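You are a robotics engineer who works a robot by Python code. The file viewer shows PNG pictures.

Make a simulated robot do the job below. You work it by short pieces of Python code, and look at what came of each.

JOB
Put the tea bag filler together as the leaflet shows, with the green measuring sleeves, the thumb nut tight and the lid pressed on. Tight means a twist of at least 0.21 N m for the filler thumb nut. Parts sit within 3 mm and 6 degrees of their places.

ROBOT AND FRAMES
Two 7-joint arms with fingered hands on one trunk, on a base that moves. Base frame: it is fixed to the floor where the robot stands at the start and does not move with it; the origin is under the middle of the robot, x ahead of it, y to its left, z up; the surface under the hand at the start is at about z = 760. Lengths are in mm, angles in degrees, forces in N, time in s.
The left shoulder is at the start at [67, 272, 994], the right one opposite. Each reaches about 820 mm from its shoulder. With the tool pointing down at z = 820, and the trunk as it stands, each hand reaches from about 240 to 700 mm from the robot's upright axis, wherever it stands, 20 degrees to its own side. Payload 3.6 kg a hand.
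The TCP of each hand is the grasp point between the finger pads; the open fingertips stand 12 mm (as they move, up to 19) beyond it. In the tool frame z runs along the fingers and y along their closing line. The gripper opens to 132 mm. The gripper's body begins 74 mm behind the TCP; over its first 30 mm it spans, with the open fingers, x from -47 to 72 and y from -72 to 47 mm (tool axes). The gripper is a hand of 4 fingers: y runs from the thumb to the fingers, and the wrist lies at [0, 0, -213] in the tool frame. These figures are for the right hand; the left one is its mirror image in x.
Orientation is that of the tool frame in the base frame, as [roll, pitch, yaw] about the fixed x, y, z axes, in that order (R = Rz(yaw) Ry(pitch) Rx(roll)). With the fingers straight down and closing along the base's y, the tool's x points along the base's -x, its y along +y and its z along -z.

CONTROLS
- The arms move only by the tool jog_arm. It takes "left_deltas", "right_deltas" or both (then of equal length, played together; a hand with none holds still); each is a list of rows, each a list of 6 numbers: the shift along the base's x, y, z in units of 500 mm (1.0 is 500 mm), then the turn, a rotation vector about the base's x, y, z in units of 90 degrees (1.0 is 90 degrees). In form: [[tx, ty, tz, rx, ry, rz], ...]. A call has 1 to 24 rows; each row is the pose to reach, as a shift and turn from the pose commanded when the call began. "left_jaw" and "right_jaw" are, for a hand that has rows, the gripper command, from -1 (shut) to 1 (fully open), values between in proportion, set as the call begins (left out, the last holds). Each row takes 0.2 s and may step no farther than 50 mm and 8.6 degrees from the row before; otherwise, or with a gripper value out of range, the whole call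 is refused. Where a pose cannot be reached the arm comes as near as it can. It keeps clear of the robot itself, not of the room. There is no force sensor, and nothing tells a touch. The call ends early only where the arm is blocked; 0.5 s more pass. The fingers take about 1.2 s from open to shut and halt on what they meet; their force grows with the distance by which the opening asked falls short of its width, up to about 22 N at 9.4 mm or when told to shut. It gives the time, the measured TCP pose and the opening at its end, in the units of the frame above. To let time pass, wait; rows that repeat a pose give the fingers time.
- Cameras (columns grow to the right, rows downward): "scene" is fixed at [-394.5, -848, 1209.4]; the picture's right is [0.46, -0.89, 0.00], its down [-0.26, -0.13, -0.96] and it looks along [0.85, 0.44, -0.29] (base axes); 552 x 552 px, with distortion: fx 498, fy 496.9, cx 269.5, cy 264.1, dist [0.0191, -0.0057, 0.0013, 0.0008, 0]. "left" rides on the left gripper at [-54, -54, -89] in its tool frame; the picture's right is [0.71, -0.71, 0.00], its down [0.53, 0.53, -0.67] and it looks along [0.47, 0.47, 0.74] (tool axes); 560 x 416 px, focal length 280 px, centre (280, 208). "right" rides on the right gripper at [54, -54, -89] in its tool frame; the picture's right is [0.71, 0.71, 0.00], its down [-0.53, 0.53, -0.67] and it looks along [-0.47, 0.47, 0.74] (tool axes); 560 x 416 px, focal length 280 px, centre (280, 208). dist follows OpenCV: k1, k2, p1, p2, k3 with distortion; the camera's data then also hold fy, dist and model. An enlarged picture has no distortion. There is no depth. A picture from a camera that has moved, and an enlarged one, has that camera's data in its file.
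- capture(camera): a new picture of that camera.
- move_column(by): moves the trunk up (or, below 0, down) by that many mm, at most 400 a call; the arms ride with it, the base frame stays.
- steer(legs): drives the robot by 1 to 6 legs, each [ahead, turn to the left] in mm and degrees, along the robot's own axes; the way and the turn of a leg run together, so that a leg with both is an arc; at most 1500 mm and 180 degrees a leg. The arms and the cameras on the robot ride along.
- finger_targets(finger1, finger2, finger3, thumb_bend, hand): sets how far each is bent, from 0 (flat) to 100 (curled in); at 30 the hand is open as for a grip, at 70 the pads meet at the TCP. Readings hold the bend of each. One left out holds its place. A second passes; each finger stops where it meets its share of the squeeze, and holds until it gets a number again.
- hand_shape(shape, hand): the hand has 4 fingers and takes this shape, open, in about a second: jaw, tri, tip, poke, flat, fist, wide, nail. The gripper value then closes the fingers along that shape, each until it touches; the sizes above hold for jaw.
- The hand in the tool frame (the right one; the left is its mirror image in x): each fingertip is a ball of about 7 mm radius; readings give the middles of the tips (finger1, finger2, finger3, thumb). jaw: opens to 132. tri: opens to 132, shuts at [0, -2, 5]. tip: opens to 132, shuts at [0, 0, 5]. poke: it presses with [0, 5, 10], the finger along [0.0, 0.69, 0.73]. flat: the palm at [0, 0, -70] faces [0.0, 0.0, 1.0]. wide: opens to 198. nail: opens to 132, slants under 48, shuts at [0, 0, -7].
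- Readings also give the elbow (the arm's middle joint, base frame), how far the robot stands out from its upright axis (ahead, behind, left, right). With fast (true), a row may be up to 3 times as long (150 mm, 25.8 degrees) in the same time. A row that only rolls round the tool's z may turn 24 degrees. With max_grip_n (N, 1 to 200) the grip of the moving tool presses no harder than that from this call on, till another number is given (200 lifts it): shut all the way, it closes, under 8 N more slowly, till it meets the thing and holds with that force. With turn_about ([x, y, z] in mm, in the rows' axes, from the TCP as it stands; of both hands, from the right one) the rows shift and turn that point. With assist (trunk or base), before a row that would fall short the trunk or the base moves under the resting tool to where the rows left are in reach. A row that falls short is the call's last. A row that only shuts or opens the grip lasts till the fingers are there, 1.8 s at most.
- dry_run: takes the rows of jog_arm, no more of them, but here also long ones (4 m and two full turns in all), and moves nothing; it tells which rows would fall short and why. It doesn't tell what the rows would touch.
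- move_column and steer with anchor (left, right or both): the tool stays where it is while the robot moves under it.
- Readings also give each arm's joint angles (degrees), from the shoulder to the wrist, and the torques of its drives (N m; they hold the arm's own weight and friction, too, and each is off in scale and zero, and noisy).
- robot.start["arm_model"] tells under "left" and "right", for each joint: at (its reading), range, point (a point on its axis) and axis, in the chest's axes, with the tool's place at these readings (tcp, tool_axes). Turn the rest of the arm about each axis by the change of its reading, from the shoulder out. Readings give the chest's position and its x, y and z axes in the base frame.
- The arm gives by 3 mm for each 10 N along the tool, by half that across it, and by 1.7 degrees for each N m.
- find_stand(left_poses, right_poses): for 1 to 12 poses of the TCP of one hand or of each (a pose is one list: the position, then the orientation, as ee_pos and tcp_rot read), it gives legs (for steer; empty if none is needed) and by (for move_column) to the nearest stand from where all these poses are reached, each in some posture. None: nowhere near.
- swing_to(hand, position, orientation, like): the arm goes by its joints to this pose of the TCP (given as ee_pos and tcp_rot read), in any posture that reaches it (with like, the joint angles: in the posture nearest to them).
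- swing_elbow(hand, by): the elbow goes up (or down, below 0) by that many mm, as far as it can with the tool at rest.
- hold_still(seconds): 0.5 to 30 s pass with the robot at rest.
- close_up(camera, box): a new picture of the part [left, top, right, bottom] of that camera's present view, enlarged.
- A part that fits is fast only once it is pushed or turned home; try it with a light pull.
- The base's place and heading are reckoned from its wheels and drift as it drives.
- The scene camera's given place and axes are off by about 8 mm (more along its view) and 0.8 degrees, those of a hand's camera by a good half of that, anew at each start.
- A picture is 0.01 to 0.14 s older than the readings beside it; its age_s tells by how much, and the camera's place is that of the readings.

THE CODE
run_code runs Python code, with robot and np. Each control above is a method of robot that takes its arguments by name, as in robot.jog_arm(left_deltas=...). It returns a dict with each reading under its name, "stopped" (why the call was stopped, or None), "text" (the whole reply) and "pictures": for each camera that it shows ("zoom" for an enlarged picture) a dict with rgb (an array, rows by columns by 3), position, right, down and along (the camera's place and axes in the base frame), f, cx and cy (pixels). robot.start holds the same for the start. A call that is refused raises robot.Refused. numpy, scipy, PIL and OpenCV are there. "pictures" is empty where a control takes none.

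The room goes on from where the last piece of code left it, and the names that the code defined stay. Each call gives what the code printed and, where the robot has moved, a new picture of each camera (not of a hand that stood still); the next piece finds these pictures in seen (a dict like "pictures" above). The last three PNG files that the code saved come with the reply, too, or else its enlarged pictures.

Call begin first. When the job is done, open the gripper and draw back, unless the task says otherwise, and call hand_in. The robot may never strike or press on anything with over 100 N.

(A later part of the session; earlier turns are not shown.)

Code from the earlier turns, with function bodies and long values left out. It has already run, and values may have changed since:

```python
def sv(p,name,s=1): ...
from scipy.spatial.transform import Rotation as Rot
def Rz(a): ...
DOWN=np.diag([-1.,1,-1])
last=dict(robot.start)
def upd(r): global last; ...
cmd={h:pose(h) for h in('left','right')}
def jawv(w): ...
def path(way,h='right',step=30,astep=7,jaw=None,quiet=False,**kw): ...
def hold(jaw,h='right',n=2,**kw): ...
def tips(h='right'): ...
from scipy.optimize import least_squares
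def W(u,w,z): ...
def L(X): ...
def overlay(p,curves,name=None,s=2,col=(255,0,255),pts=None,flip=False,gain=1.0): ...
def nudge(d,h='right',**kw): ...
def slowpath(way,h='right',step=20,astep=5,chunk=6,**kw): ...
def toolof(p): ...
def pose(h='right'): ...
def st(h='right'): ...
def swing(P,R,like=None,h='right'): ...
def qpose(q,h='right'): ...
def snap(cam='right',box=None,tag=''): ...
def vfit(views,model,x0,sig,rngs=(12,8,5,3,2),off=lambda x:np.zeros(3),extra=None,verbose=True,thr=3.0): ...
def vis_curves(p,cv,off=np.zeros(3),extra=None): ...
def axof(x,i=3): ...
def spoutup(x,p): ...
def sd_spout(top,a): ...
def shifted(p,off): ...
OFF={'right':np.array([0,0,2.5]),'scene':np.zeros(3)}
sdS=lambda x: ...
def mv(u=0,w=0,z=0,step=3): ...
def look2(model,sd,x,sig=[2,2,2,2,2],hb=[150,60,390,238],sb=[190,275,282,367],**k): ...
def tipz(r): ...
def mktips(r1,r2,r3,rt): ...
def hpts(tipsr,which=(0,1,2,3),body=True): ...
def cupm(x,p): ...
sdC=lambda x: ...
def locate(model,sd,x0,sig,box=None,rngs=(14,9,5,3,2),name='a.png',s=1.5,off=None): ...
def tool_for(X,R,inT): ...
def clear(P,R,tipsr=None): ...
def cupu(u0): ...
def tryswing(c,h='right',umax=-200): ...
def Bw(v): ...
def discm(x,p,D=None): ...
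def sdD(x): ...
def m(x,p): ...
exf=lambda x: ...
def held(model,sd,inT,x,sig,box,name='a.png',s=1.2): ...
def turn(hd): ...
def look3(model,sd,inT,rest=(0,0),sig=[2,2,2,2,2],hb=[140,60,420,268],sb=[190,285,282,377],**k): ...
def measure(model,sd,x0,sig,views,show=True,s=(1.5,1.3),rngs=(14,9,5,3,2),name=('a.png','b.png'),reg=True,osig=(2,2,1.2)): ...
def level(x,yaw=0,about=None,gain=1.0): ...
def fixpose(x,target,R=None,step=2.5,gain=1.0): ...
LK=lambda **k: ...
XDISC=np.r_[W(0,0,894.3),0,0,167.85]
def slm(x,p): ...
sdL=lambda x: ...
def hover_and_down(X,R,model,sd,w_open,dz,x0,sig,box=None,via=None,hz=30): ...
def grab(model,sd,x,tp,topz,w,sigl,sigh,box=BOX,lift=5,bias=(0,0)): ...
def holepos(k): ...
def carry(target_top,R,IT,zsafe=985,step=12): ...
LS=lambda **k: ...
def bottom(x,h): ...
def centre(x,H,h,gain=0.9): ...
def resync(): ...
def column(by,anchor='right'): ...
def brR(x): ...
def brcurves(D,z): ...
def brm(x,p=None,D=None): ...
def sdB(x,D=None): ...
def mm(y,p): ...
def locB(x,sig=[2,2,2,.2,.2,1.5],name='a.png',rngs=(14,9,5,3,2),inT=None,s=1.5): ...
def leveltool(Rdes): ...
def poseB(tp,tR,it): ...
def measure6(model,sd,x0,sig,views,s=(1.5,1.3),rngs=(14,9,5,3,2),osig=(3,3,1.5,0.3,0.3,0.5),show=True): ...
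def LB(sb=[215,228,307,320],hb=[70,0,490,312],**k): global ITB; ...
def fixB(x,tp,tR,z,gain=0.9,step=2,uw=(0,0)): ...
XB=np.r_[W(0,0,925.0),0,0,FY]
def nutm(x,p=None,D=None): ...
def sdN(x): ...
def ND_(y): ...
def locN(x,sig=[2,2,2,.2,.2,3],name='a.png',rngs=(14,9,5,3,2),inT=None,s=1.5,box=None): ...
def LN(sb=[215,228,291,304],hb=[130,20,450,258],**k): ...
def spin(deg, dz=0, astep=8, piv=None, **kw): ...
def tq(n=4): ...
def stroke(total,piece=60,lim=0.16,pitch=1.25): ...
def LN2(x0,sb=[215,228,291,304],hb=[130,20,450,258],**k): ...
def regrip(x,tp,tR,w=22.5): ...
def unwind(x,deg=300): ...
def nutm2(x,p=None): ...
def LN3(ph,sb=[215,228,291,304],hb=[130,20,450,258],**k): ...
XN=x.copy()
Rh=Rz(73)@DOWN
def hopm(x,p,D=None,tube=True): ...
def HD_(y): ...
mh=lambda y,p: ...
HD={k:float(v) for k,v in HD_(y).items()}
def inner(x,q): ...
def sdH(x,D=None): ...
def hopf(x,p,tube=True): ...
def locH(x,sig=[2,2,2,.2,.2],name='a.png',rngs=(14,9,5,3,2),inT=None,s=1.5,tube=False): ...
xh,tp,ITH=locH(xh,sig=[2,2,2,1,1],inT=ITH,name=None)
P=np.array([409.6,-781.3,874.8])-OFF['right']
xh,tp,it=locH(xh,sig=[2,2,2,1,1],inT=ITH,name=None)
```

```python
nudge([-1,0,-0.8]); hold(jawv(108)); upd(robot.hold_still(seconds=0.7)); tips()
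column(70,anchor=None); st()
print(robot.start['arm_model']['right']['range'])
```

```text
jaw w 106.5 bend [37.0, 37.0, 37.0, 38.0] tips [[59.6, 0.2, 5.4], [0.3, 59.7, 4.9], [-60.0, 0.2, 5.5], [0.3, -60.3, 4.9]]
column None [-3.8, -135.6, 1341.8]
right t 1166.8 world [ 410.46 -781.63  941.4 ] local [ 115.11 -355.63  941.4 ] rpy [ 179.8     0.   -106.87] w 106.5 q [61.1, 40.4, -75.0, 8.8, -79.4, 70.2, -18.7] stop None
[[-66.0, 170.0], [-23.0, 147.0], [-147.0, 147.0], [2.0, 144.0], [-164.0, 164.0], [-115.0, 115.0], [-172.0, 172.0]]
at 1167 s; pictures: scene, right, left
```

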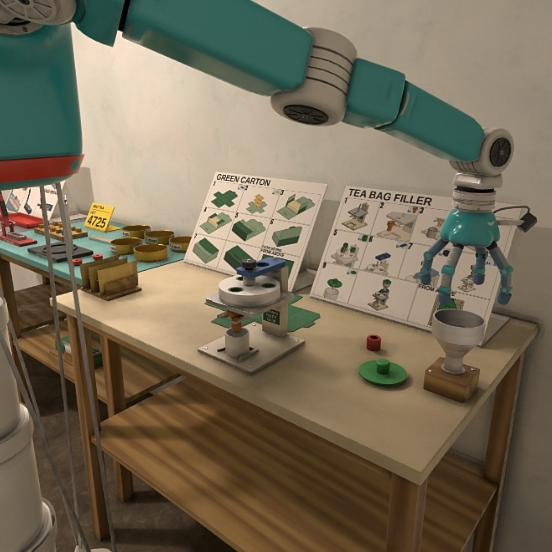

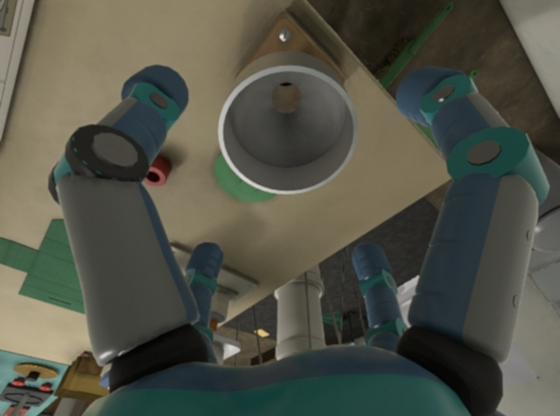

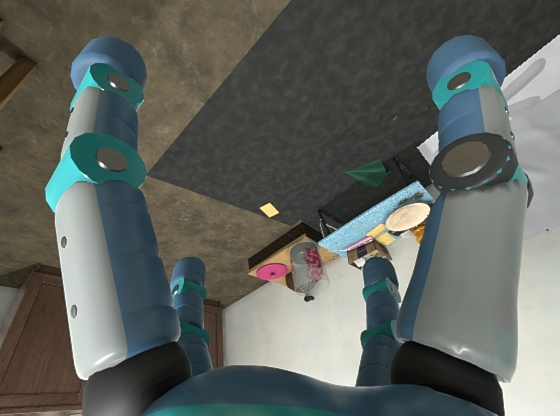

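```python
qa=np.array(last['right_joint angles']); Pt=np.array([395,-740,1090.])
def f(q): p,Rr=qpose(q,'right'); return np.r_[p-Pt,Rot.from_matrix(Rr@Rh.T).as_rotvec()*200,(q[2]+68)*0.5]
qt=least_squares(f,[60,60,-65,60,-97,85,10]).x; print(qt)
pts=np.array([qpose(qa+(qt-qa)*s,'right')[0] for s in np.linspace(0,1,8)]); print(np.round(pts))
if pts[:,2].min()>935 and qt[3]>30: swing(Pt,Rh,like=qt)
```

```text
[ 63.46  72.75 -68.    70.11 -86.68  81.1   14.94]
[[ 421. -781.  940.]
 [ 426. -778.  957.]
 [ 429. -773.  976.]
 [ 429. -768.  997.]
 [ 425. -762. 1020.]
 [ 418. -756. 1043.]
 [ 408. -748. 1067.]
 [ 395. -740. 1090.]]
right t 1169.1 world [ 395.73 -738.74 1091.  ] local [  91.58 -316.86 1091.  ] rpy [ 179.7    -0.1  -106.67] w 106.5 q [64.4, 70.5, -67.2, 66.7, -87.5, 82.8, 13.7] stop None
at 1169 s; pictures: scene, right
```

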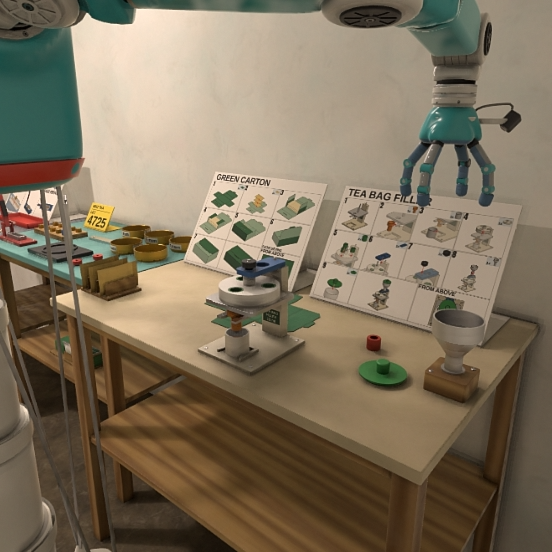

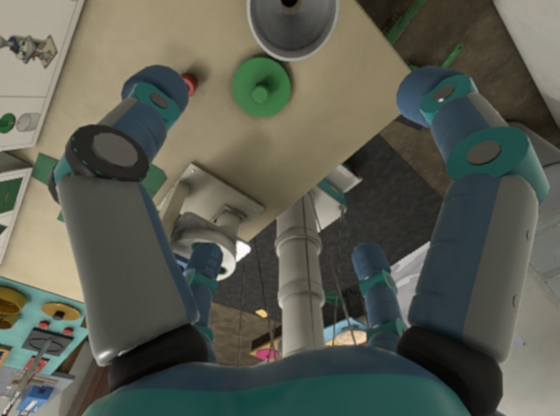

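```python
column(-140,anchor=None); st()
slowpath([(np.array([409,-782,930.]),Rh)],step=8,jaw=jawv(100)); leveltool(Rh)
HB=[110,0,450,253]
xh=np.array([409.3,-782,885.3,0,0]); xh,tp,it=locH(xh,rngs=(16,9,5,3,2),sig=[3,3,2,.2,.2]); st()
```

```text
column None [-3.4, -137.1, 1199.2]
right t 1171.9 world [ 394.73 -739.24  950.7 ] local [  90.71 -317.56  950.7 ] rpy [ 179.8     0.1  -106.87] w 106.5 q [61.4, 70.5, -61.0, 68.0, -90.5, 84.8, 14.4] stop None
right t 1174.2 world [ 408.16 -780.83  932.8 ] local [ 112.69 -355.34  932.8 ] rpy [-180.     -0.2  -106.97] w 97.8 q [63.1, 63.9, -62.0, 49.7, -91.6, 83.5, 2.4] stop None
vfit [ 410.53 -782.13  884.85    0.02   -0.1 ] inl 338/351 med 0.23
  in tool [-1.51 -0.95 43.37] axis in tool [ 0.26 -0.04] axis [ 0.02 -0.1 ]
right t 1174.5 world [ 408.16 -780.73  932.8 ] local [ 112.67 -355.24  932.8 ] rpy [-180.     -0.2  -106.97] w 97.8 q [63.1, 63.9, -62.0, 49.8, -91.6, 83.5, 2.4] stop None
at 1175 s; pictures: scene, right, left, a.png
```

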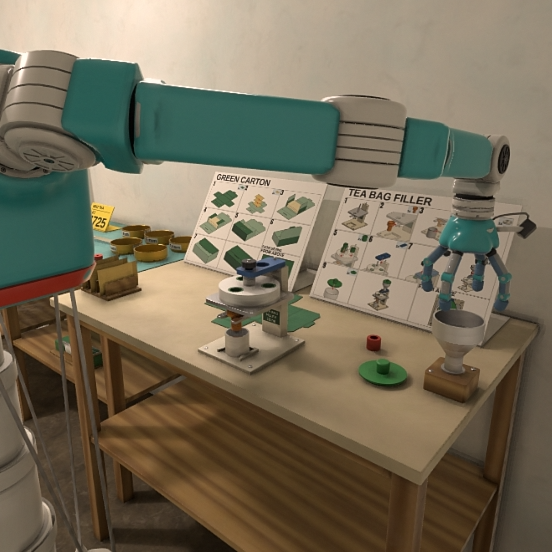

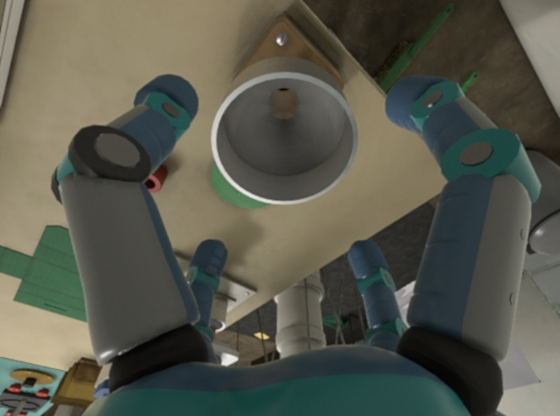

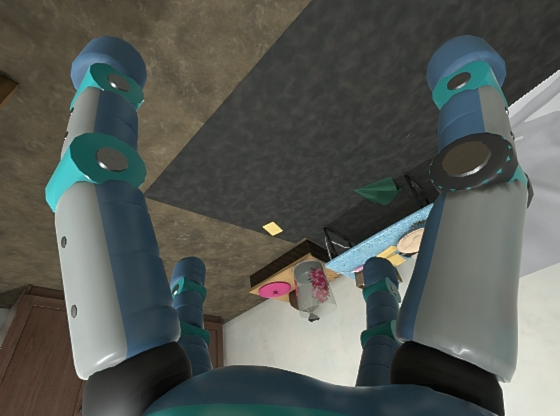

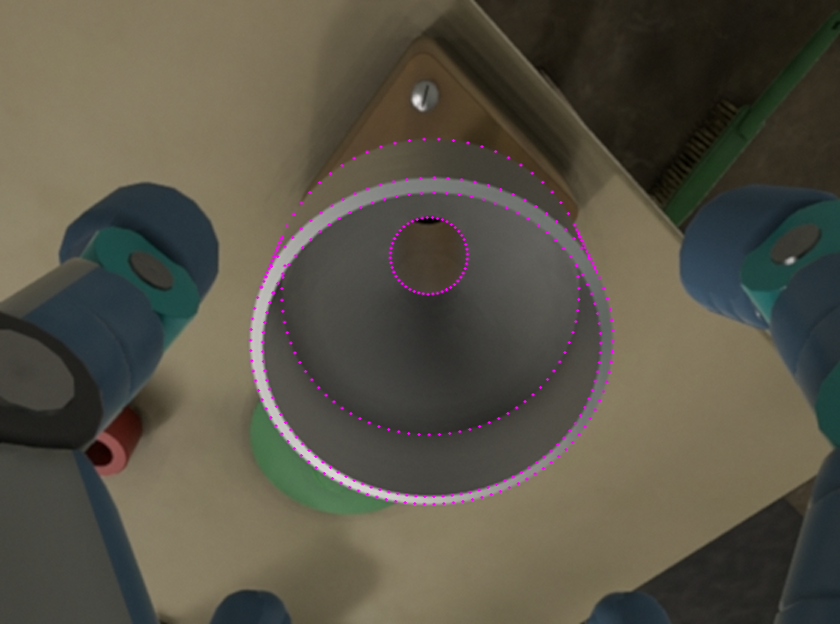

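```python
HB=[110,40,450,293]; b=Rh@[-0.3,0.6,0]
nudge((xh[:3]-b-tp)*[1,1,0],step=3); nudge([0,0,xh[2]-13.5-tp[2]],step=6)
xh,tp,it=locH(xh,name=None,inT=ITH,sig=[3,3,3,.3,.3],rngs=(16,9,5,3,2)); nudge(xh[:3]-b-[0,0,13.5]-tp,step=2); st()
hold(jawv(84)); upd(robot.hold_still(seconds=0.5)); hold(jawv(72.5)); upd(robot.hold_still(seconds=1)); tips()
xh,tp,ITH=locH(xh,sig=[2,2,2,1,1],inT=ITH,name=None)
for k in range(4):
    nudge([0,0,11],step=2.5); st()
    xh,tp,it=locH(xh,sig=[2,2,2,1,1],inT=ITH,name=None)
    if abs(it[0][2]-ITH[0][2])>1.5 or np.hypot(*it[1][:2,2])*57.3>2: break
sh=snap('scene',[408,270,538,400]); sv(sh,'b.png',1.5)
```

```text
vfit [ 410.71 -782.25  885.76   -0.08   -0.05] inl 316/338 med 0.28
  in tool [ -0.19   0.79 -13.57] axis in tool [-0.15 -0.23] axis [-0.08 -0.05]
right t 1177.9 world [ 409.66 -782.93  875.7 ] local [ 114.6  -357.07  875.7 ] rpy [-179.7     0.2  -106.97] w 97.8 q [59.5, 58.9, -62.6, 43.4, -92.0, 77.7, -0.5] stop None
jaw w 74.4 bend [48.0, 48.0, 47.0, 47.0] tips [[44.1, 0.0, 5.5], [1.0, 44.3, 5.3], [-43.6, 0.1, 5.3], [0.1, -44.1, 4.9]]
vfit [ 411.07 -782.4   885.83    0.1     0.01] inl 294/311 med 0.23
  in tool [ -0.22   0.24 -13.26] axis in tool [-0.23 -0.38] axis [0.1  0.01]
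right t 1183.4 world [ 409.76 -782.03  886.3 ] local [ 114.51 -356.17  886.3 ] rpy [-179.8     0.2  -106.97] w 74.5 q [60.1, 60.0, -62.5, 44.8, -91.9, 78.8, 0.2] stop None
vfit [ 409.99 -782.86  895.81    0.22   -0.25] inl 282/297 med 0.25
  in tool [ -0.22   0.2  -13.24] axis in tool [-0.04 -0.5 ] axis [ 0.22 -0.25]
right t 1184.9 world [ 410.96 -781.13  896.9 ] local [ 115.49 -355.03  896.9 ] rpy [-179.7     0.2  -106.97] w 74.3 q [60.7, 61.1, -62.3, 46.4, -91.8, 79.9, 0.9] stop None
vfit [ 410.53 -782.34  906.44    0.21   -0.09] inl 304/314 med 0.25
  in tool [ -0.18   0.17 -13.  ] axis in tool [-0.13 -0.51] axis [ 0.21 -0.09]
right t 1186.4 world [ 410.46 -780.33  908.1 ] local [ 114.83 -354.36  908.1 ] rpy [-179.7     0.2  -106.97] w 74.2 q [61.5, 62.0, -62.2, 47.5, -91.6, 80.9, 1.4] stop None
vfit [ 410.89 -782.35  918.1    -0.14    0.1 ] inl 294/305 med 0.26
  in tool [ -0.2    0.33 -13.11] axis in tool [-0.23 -0.08] axis [-0.14  0.1 ]
right t 1187.9 world [ 411.66 -782.33  919.5 ] local [ 116.43 -356.05  919.5 ] rpy [-179.7     0.2  -106.97] w 74.2 q [62.2, 62.9, -62.1, 48.4, -91.5, 82.0, 1.8] stop None
vfit [ 411.36 -781.73  928.22    0.03   -0.09] inl 282/304 med 0.26
  in tool [ -0.18   0.27 -13.17] axis in tool [-0.13 -0.28] axis [ 0.03 -0.09]
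at 1188 s; pictures: scene, right, b.png
```

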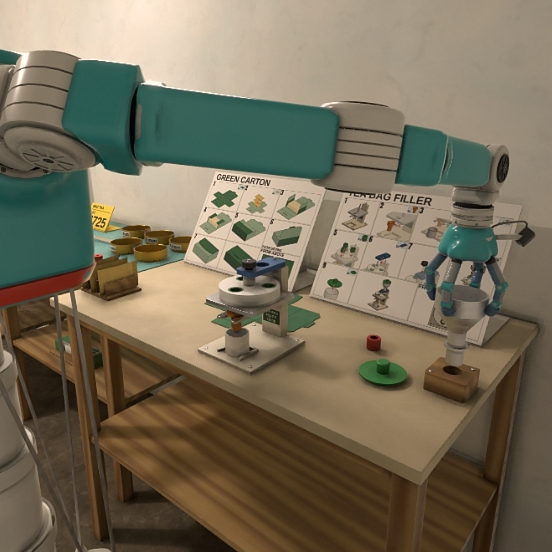

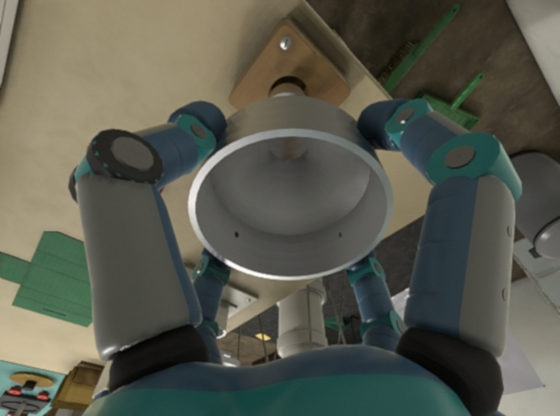

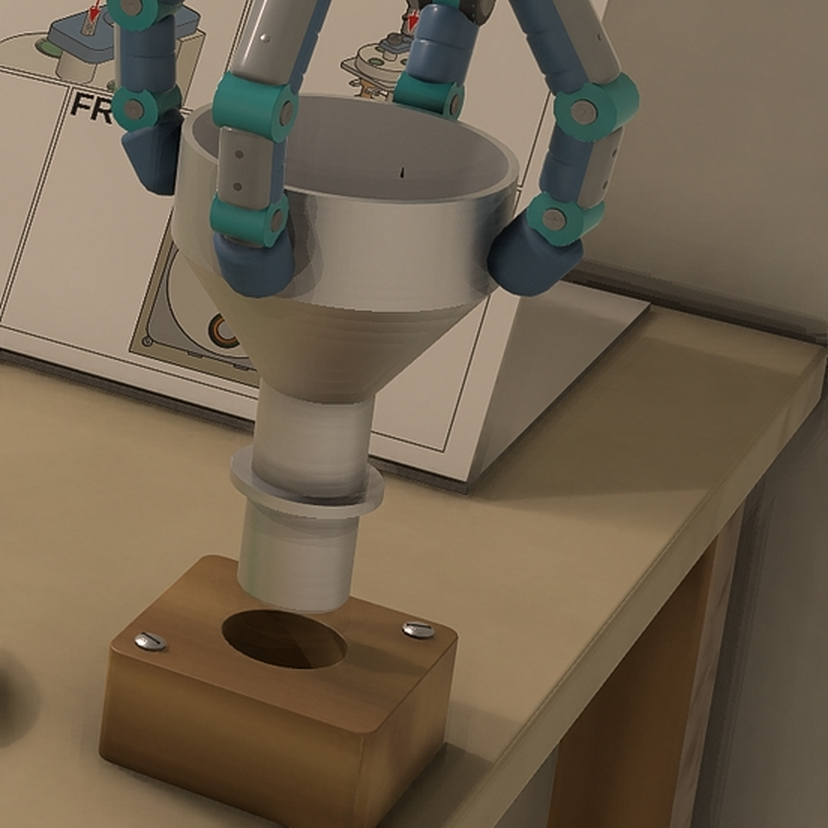

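```python
ITH=it
ss=shifted(sh,OFF['scene']); ss['tcpR']=toolof(shifted(snap('right',HB),OFF['right']))
def HD2(y): D=dict(HD); D.update(hb=y[5],rt=y[6]); return D
y=vfit([ss],lambda y,p:hopm(y[:5],p,HD2(y)),np.r_[xh[:3]+[-5.7,0.9,1.9],xh[3:],123,13.9],[2,2,2,.5,.5,4,1],rngs=(14,9,5,3,2),extra=lambda y:[sdH(y[:5],HD2(y))],thr=2)
overlay(ss,vis_curves(ss,hopm(y[:5],ss,HD2(y)),extra=[sdH(y[:5],HD2(y))]),'b.png',s=1.2); HD={k:float(v) for k,v in HD2(y).items()}; print(HD)
R=cmd['right'][1]; c=cmd['right'][0].copy()
slowpath([(c+[0,0,20],R),(np.array([410,-640,950.]),R)],step=10)
xh,tp,it=locH(xh,sig=[2,2,2,1,1],inT=ITH,name=None)
column(140,anchor=None); st()
xh,tp,it=locH(xh,sig=[2,2,2,1,1],inT=ITH)
```

```text
vfit [ 404.9  -781.71  931.22   -0.05   -0.16  122.65   13.8 ] inl 314/329 med 0.23
{'R': 39.62717262248214, 'ri': 37.0291119250932, 'hc': 27.750834845155723, 'hn': 64.48468654217594, 'rn': 13.852453956998259, 'rc': 18.83056072186668, 'h1': 90.22756089493474, 'h2': 93.60171041186184, 'hb': 122.64800123396947, 'rt': 13.8002434261325}
right t 1192.8 world [ 408.97 -640.63  952.3 ] local [  83.62 -218.18  952.3 ] rpy [-179.7     0.1  -106.97] w 74.0 q [63.0, 67.6, -61.6, 83.4, -92.9, 85.4, 32.8] stop None
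vfit [ 410.33 -640.38  962.92   -0.02   -0.11] inl 254/277 med 0.25
  in tool [ -0.15   0.19 -13.06] axis in tool [-0.03 -0.25] axis [-0.02 -0.11]
column None [-5.4, -136.9, 1336.6]
right t 1195.6 world [ 409.77 -640.33 1092.1 ] local [  84.34 -217.71 1092.1 ] rpy [-179.7     0.2  -106.97] w 74.3 q [60.5, 66.0, -58.1, 82.3, -94.8, 87.4, 32.2] stop None
vfit [ 410.75 -640.74 1102.97    0.01   -0.04] inl 254/273 med 0.24
  in tool [ -0.17   0.19 -13.15] axis in tool [-0.16 -0.27] axis [ 0.01 -0.04]
at 1196 s; pictures: scene, right, left, b.png, a.png
```

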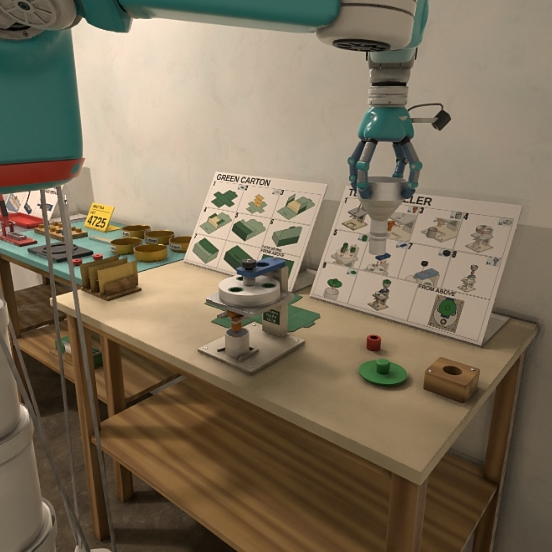

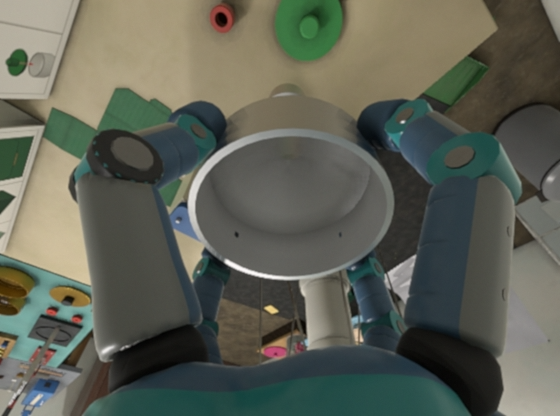

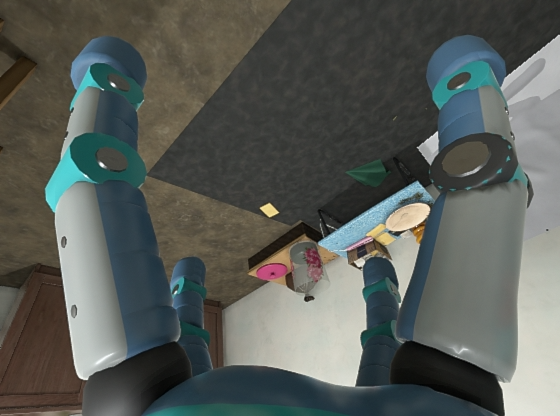

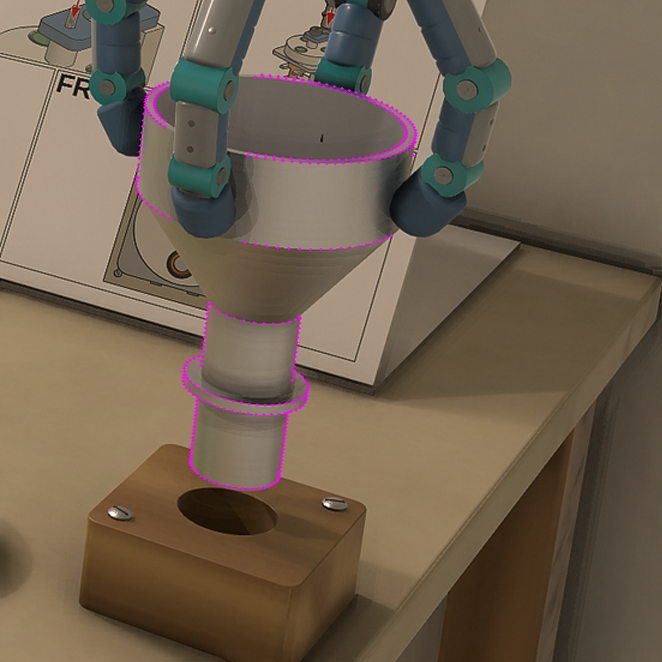

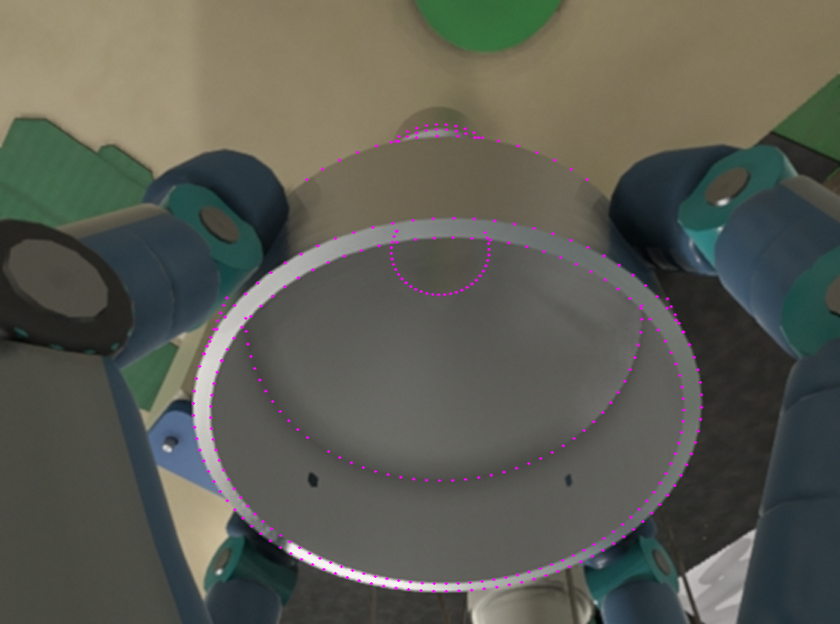

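```python
ITH=it; HC=W(36.8,0,925)
Rt=Rz(73)@DOWN; P=HC+[0,0,HD['hb']+10]-Rt@ITH[0]
slowpath([(np.r_[P[:2],1090],Rt),(P,Rt)],step=9); leveltool(Rt)
XC=lambda p:discm(XDISC,p)+brm(XB)+nutm2(XN)
def LH(sb=[208,195,328,315],hb=[140,0,440,223],**k):
    z=snap('right',hb); tp,tR=toolof(z); x0=poseB(tp-OFF['right'],tR,ITH)[:5]
    x,tp,tR=measure6(hopf,sdH,x0,[2,2,2,1,1],[z,snap('scene',sb)],**k)
    b=x[:3]-HD['hb']*axof(x); print('   tube end',L(b)-[36.8,0,0],'axis in tool',(tR.T@axof(x))[:2]*57.3,'lag',tp[2]-cmd['right'][0][2])
    return x,tp,tR
x,tp,tR=LH(s=(1.6,1.6))
```

```text
right t 1204.8 world [ 409.84 -416.53 1047.1 ] local [  36.73    0.96 1047.1 ] rpy [ 179.8    -0.2  -106.97] w 73.9 q [63.9, 45.2, -64.6, 96.9, -103.7, 89.1, 66.7] stop None
part local [  37.96    2.09 1056.99] axis [0.98 0.41] rest [] inl 650/758 off [-0.69 -0.29  3.72] [ 0.25 -0.88 -0.37] 
   tool local [  37.99    1.83 1043.99] in tool [ -0.18   0.19 -13.  ]
   tube end [ -0.94   1.22 934.36] axis in tool [-0.11 -0.33] lag -0.5023116852125895
at 1205 s; pictures: scene, right, a.png, b.png
```

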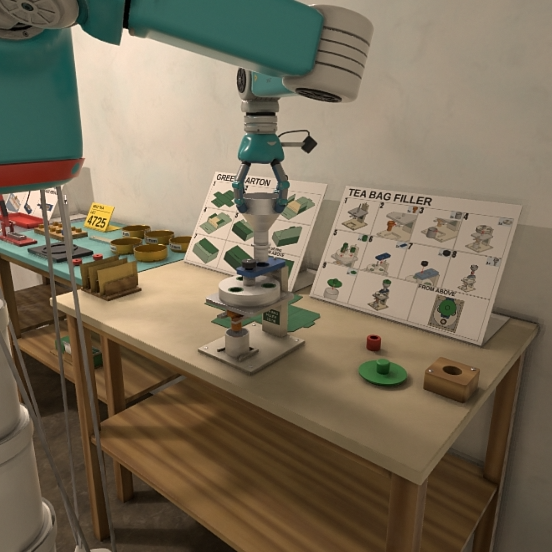

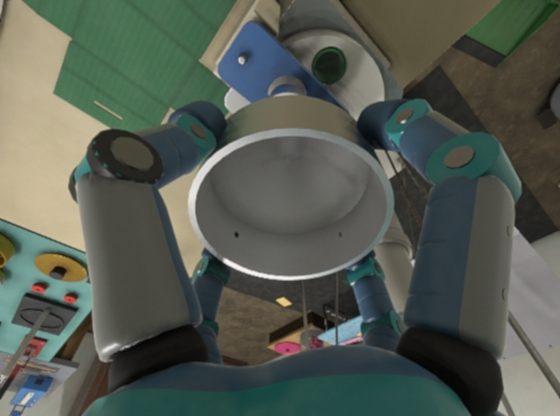

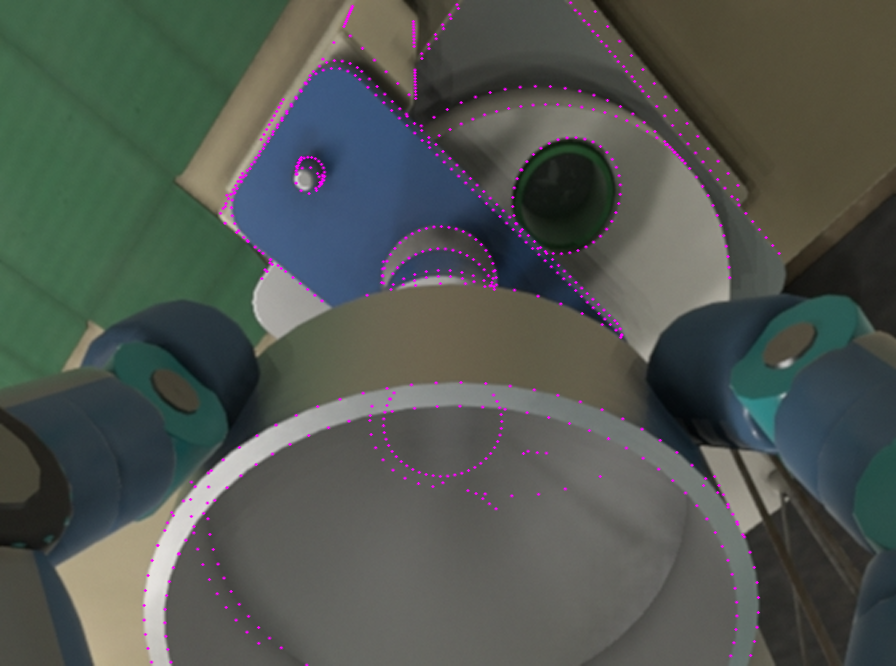

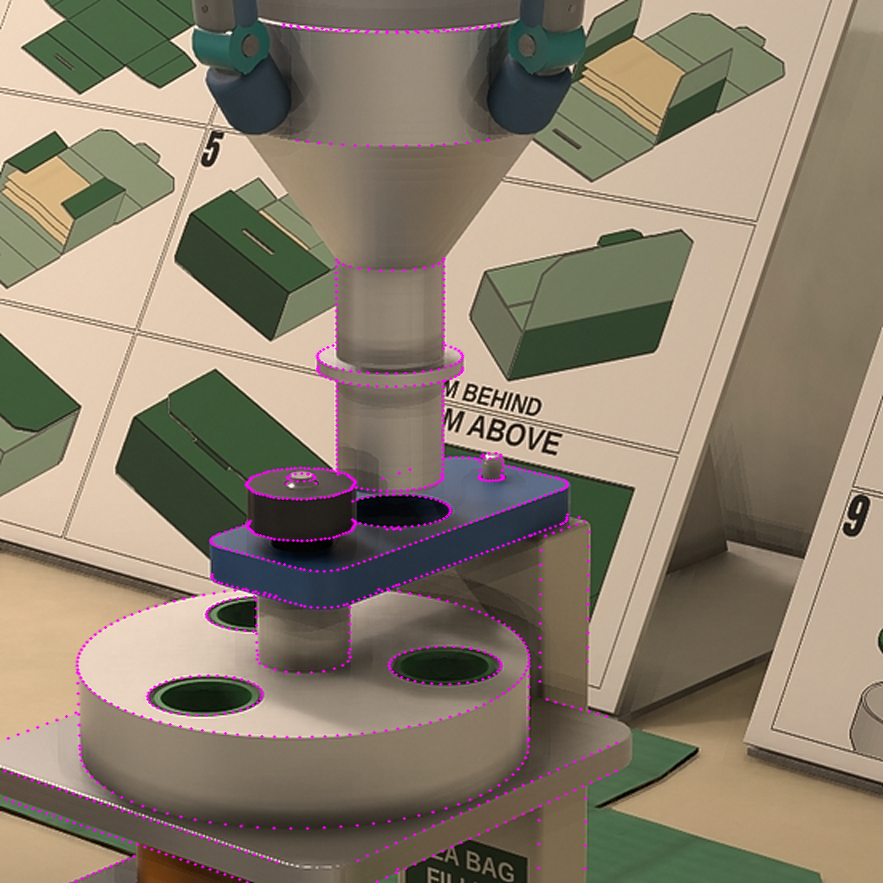

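```python
def fixH(x,zend,gain=0.9,step=2):
    b=L(x[:3]-HD['hb']*axof(x))-[36.8,0,0]; mv(u=-b[0]*gain,w=-b[1]*gain,z=zend-b[2],step=step)
fixH(x,927.2); x,tp,tR=LH(s=(1.6,1.6),sb=[218,215,318,315])
```

```text
part local [  37.49    0.19 1049.85] axis [0.39 0.34] rest [] inl 588/705 off [-0.4   0.87  2.67] [ 0.2  -0.15 -0.41] 
   tool local [  37.65   -0.12 1036.96] in tool [ -0.29   0.18 -12.88]
   tube end [ -0.15  -0.53 927.2 ] axis in tool [-0.34 -0.35] lag -0.3679703793391127
at 1207 s; pictures: scene, right, a.png, b.png
```

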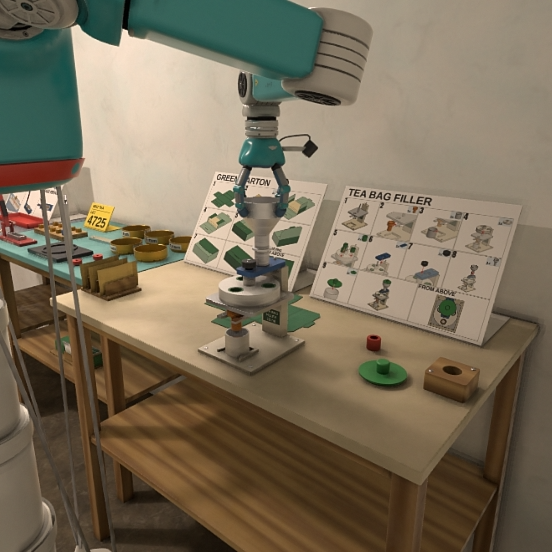

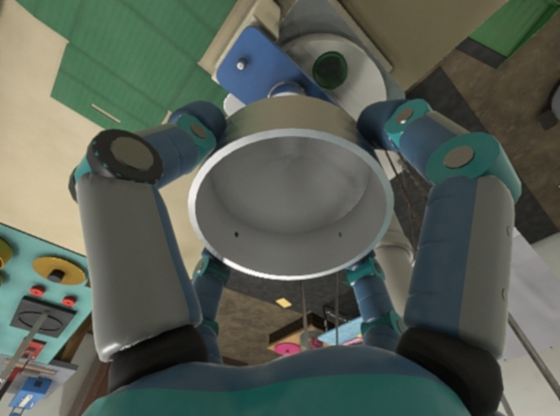

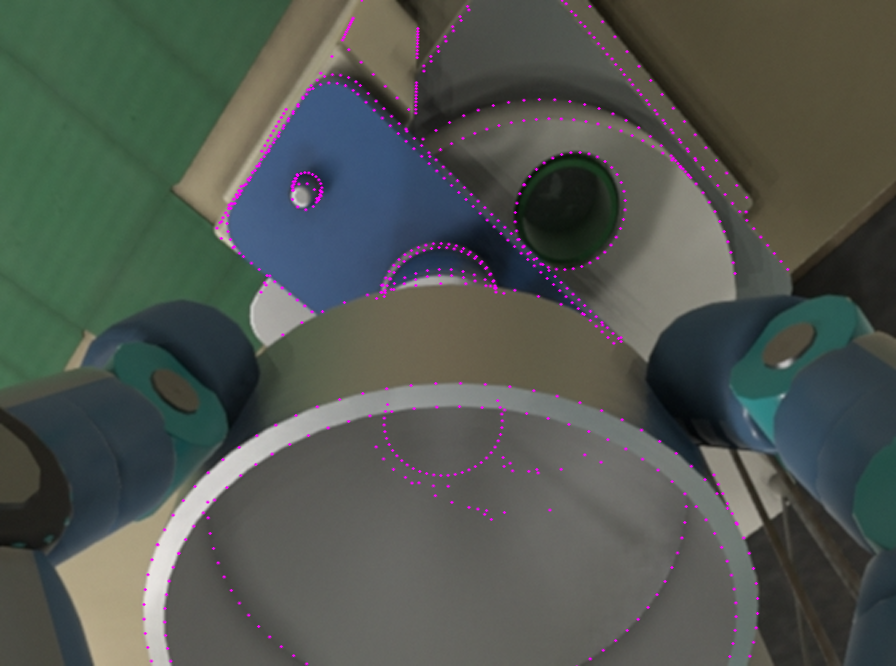

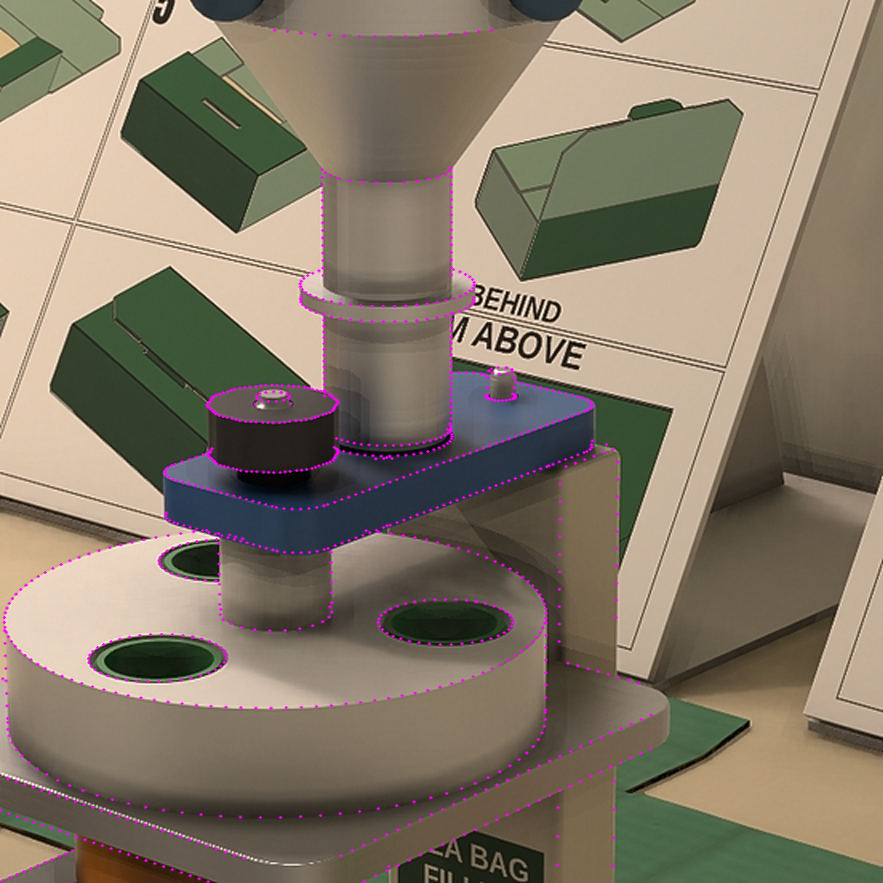

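```python
fixH(x,927.2); mv(z=-5,step=1); x,tp,tR=LH(s=(1.6,1.6),sb=[218,215,318,315]); print(last['right_joint torques'])
```

```text
part local [  37.36    0.78 1044.48] axis [0.39 0.34] rest [] inl 580/682 off [-0.68  1.09  2.65] [ 0.24 -0.12 -0.28] 
   tool local [  37.54    0.52 1031.63] in tool [ -0.24   0.2  -12.86]
   tube end [ -0.28   0.05 921.84] axis in tool [-0.33 -0.38] lag -0.6990038182873377
[13.47, 4.68, 5.62, 1.65, -0.13, 0.01, 0.11]
at 1209 s; pictures: scene, right, a.png, b.png
```

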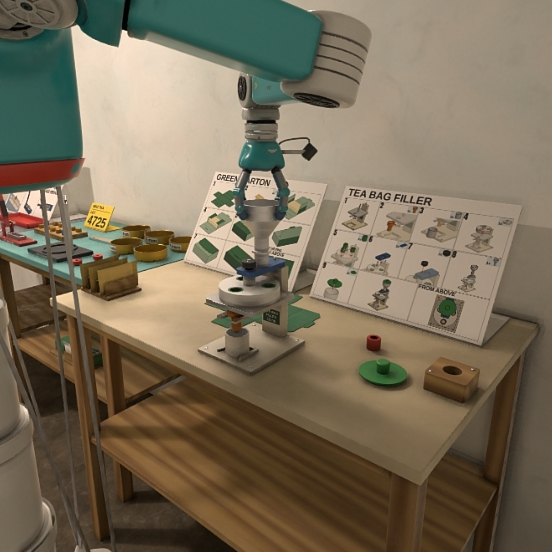

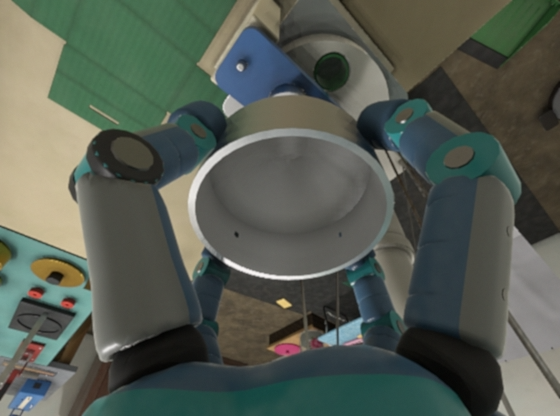

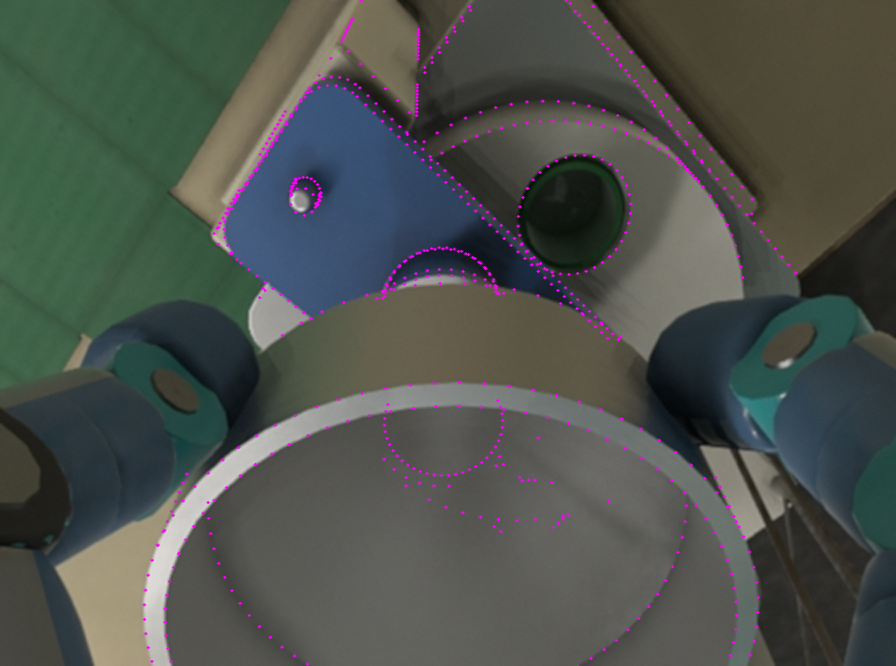

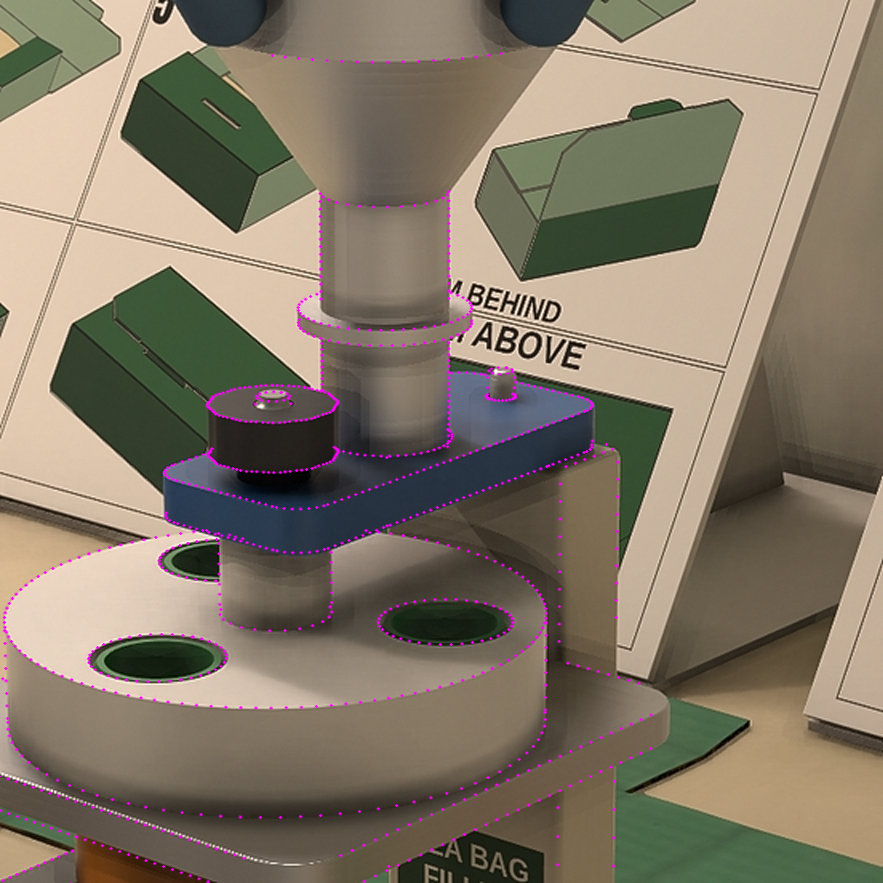

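```python
for k in range(6):
    gap=x[2]-HD['h2']-925.0
    if gap<0.6: break
    mv(z=-min(7,gap+0.3),step=1.4); x,tp,tR=LH(show=False,sb=[218,215,318,315])
    if tp[2]-cmd['right'][0][2]>1.5: break
x,tp,tR=LH(s=(1.6,1.6),sb=[218,215,318,315]); print('collar gap',x[2]-HD['h2']-925.0)
```

```text
part local [  37.43   -0.08 1037.07] axis [0.3  0.32] rest [] inl 568/655 off [-0.48 -0.12  3.7 ] [ 0.15 -0.13 -0.27] 
   tool local [  37.6    -0.35 1024.16] in tool [ -0.23   0.19 -12.91]
   tube end [ -0.01  -0.77 914.43] axis in tool [-0.21 -0.3 ] lag -1.1670213246020467
part local [  37.8     0.85 1030.73] axis [0.37 0.39] rest [] inl 535/640 off [0.21 0.23 2.63] [ 0.36 -0.29 -0.02] 
   tool local [  37.96    0.55 1018.03] in tool [ -0.22   0.19 -12.7 ]
   tube end [  0.21   0.   908.09] axis in tool [-0.16 -0.31] lag -0.2963676143937164
part local [  37.31    0.19 1024.54] axis [0.53 0.21] rest [] inl 533/644 off [-0.13 -0.73  3.79] [ 0.13 -0.2  -0.03] 
   tool local [  37.47   -0.07 1011.71] in tool [ -0.23   0.19 -12.83]
   tube end [ -0.62  -0.26 901.9 ] axis in tool [-0.19 -0.45] lag 0.3819325771505646
part local [  37.63    0.79 1018.71] axis [0.3  0.47] rest [] inl 538/641 off [ 0.05 -1.13  3.15] [ 0.43 -0.37  0.08] 
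   tool local [  37.85    0.49 1005.61] in tool [ -0.21   0.26 -13.1 ]
   tube end [  0.19  -0.21 896.07] axis in tool [-0.19 -0.19] lag 0.5275059981653385
part local [  37.59    0.76 1018.73] axis [0.29 0.46] rest [] inl 536/637 off [ 0.05 -1.13  3.13] [ 0.42 -0.34  0.09] 
   tool local [  37.81    0.46 1005.64] in tool [ -0.21   0.26 -13.09]
   tube end [  0.16  -0.23 896.09] axis in tool [-0.2 -0.2] lag 0.5562462841394336
collar gap 0.1316147162682455
at 1215 s; pictures: scene, right, a.png, b.png
```

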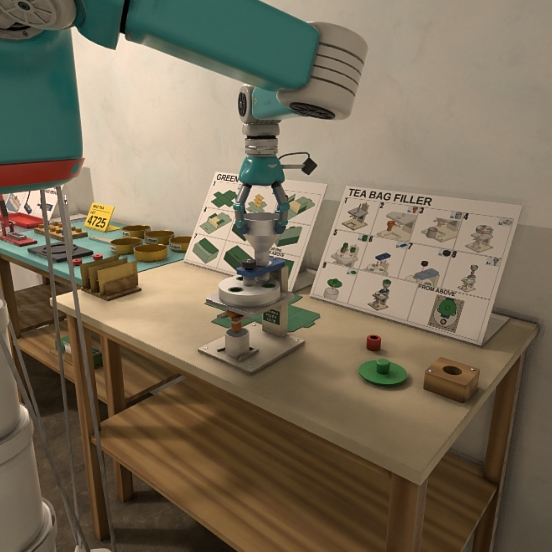

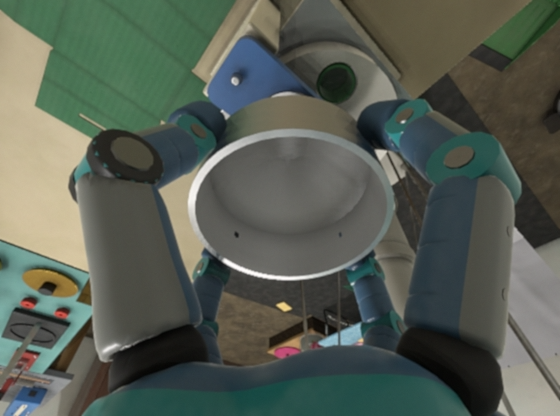

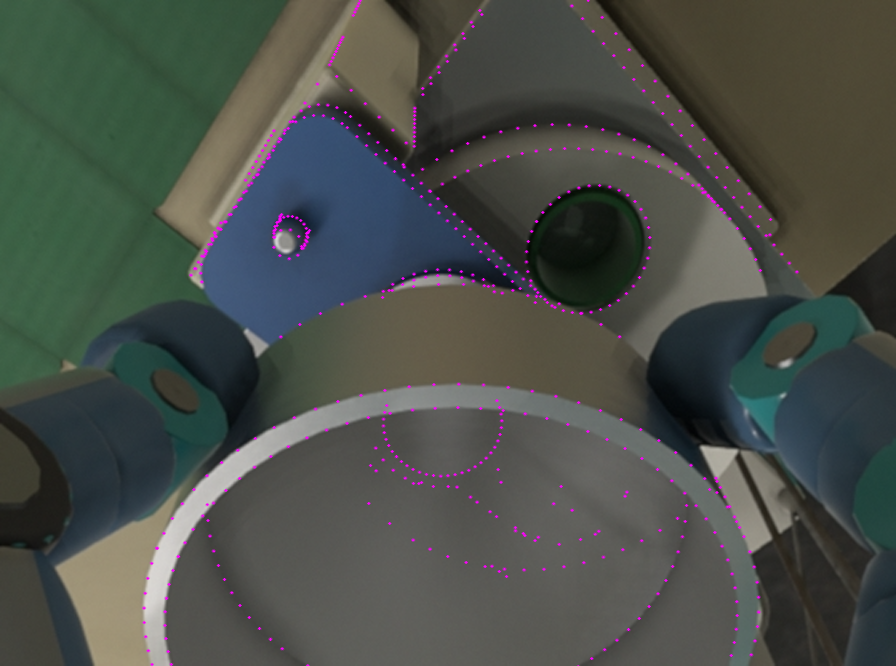

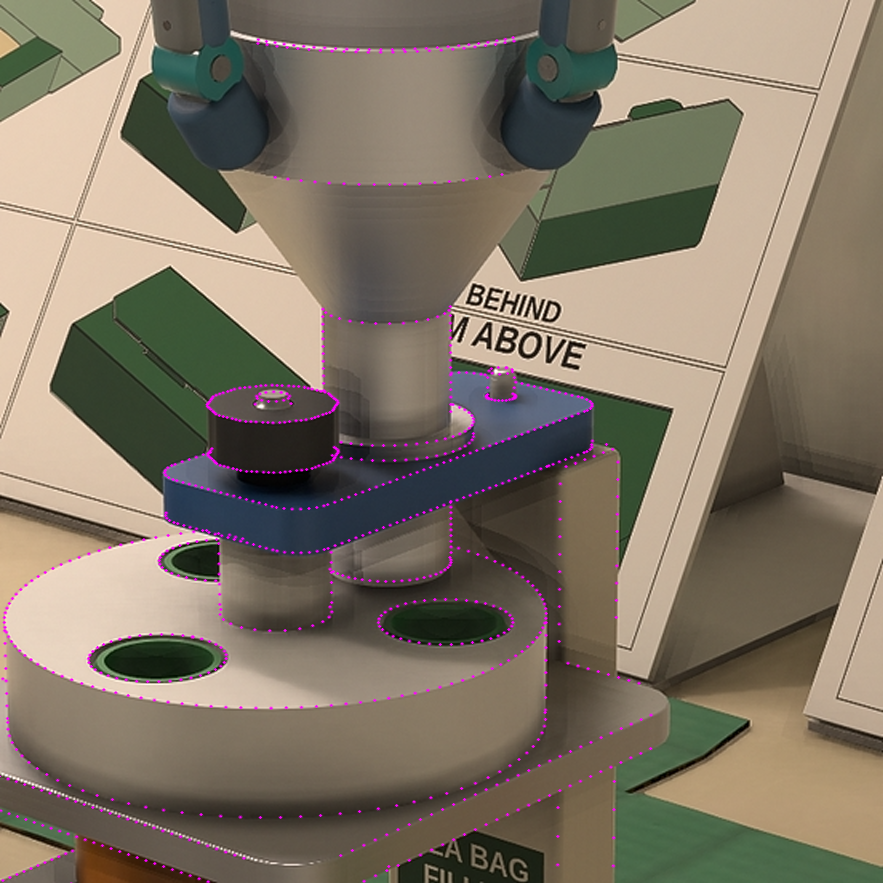

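```python
mv(z=-1.5,step=0.75); x,tp,tR=LH(show=False,sb=[218,215,318,315]); mv(z=1.3)
hold(jawv(102)); upd(robot.hold_still(seconds=0.7)); tips()
mv(z=50,step=6)
vs=[snap('right',[110,0,450,253]),snap('scene',[212,205,322,315])]
XH,tp,tR=measure6(hopf,sdH,x,[2,2,2,1,1],vs,s=(1.6,1.6))
```

```text
part local [  37.71    0.99 1018.64] axis [0.29 0.55] rest [] inl 523/621 off [ 0.12 -1.17  3.2 ] [ 0.53 -0.46  0.18] 
   tool local [  37.92    0.73 1005.13] in tool [ -0.14   0.24 -13.51]
   tube end [  0.28  -0.18 896.  ] axis in tool [-0.15 -0.2 ] lag 1.5488495661248862
jaw w 100.6 bend [39.0, 39.0, 39.0, 40.0] tips [[58.0, 0.1, 4.7], [-0.4, 57.7, 5.1], [-58.2, -0.1, 4.6], [0.1, -57.7, 5.8]]
part local [  36.97    0.11 1019.18] axis [0.14 0.09] rest [] inl 797/989 off [0.26 0.15 2.86] [ 0.05  0.01 -0.15] 
   tool local [  37.48   -0.53 1055.2 ] in tool [-0.5   0.65 36.02]
at 1221 s; pictures: scene, right, a.png, b.png
```

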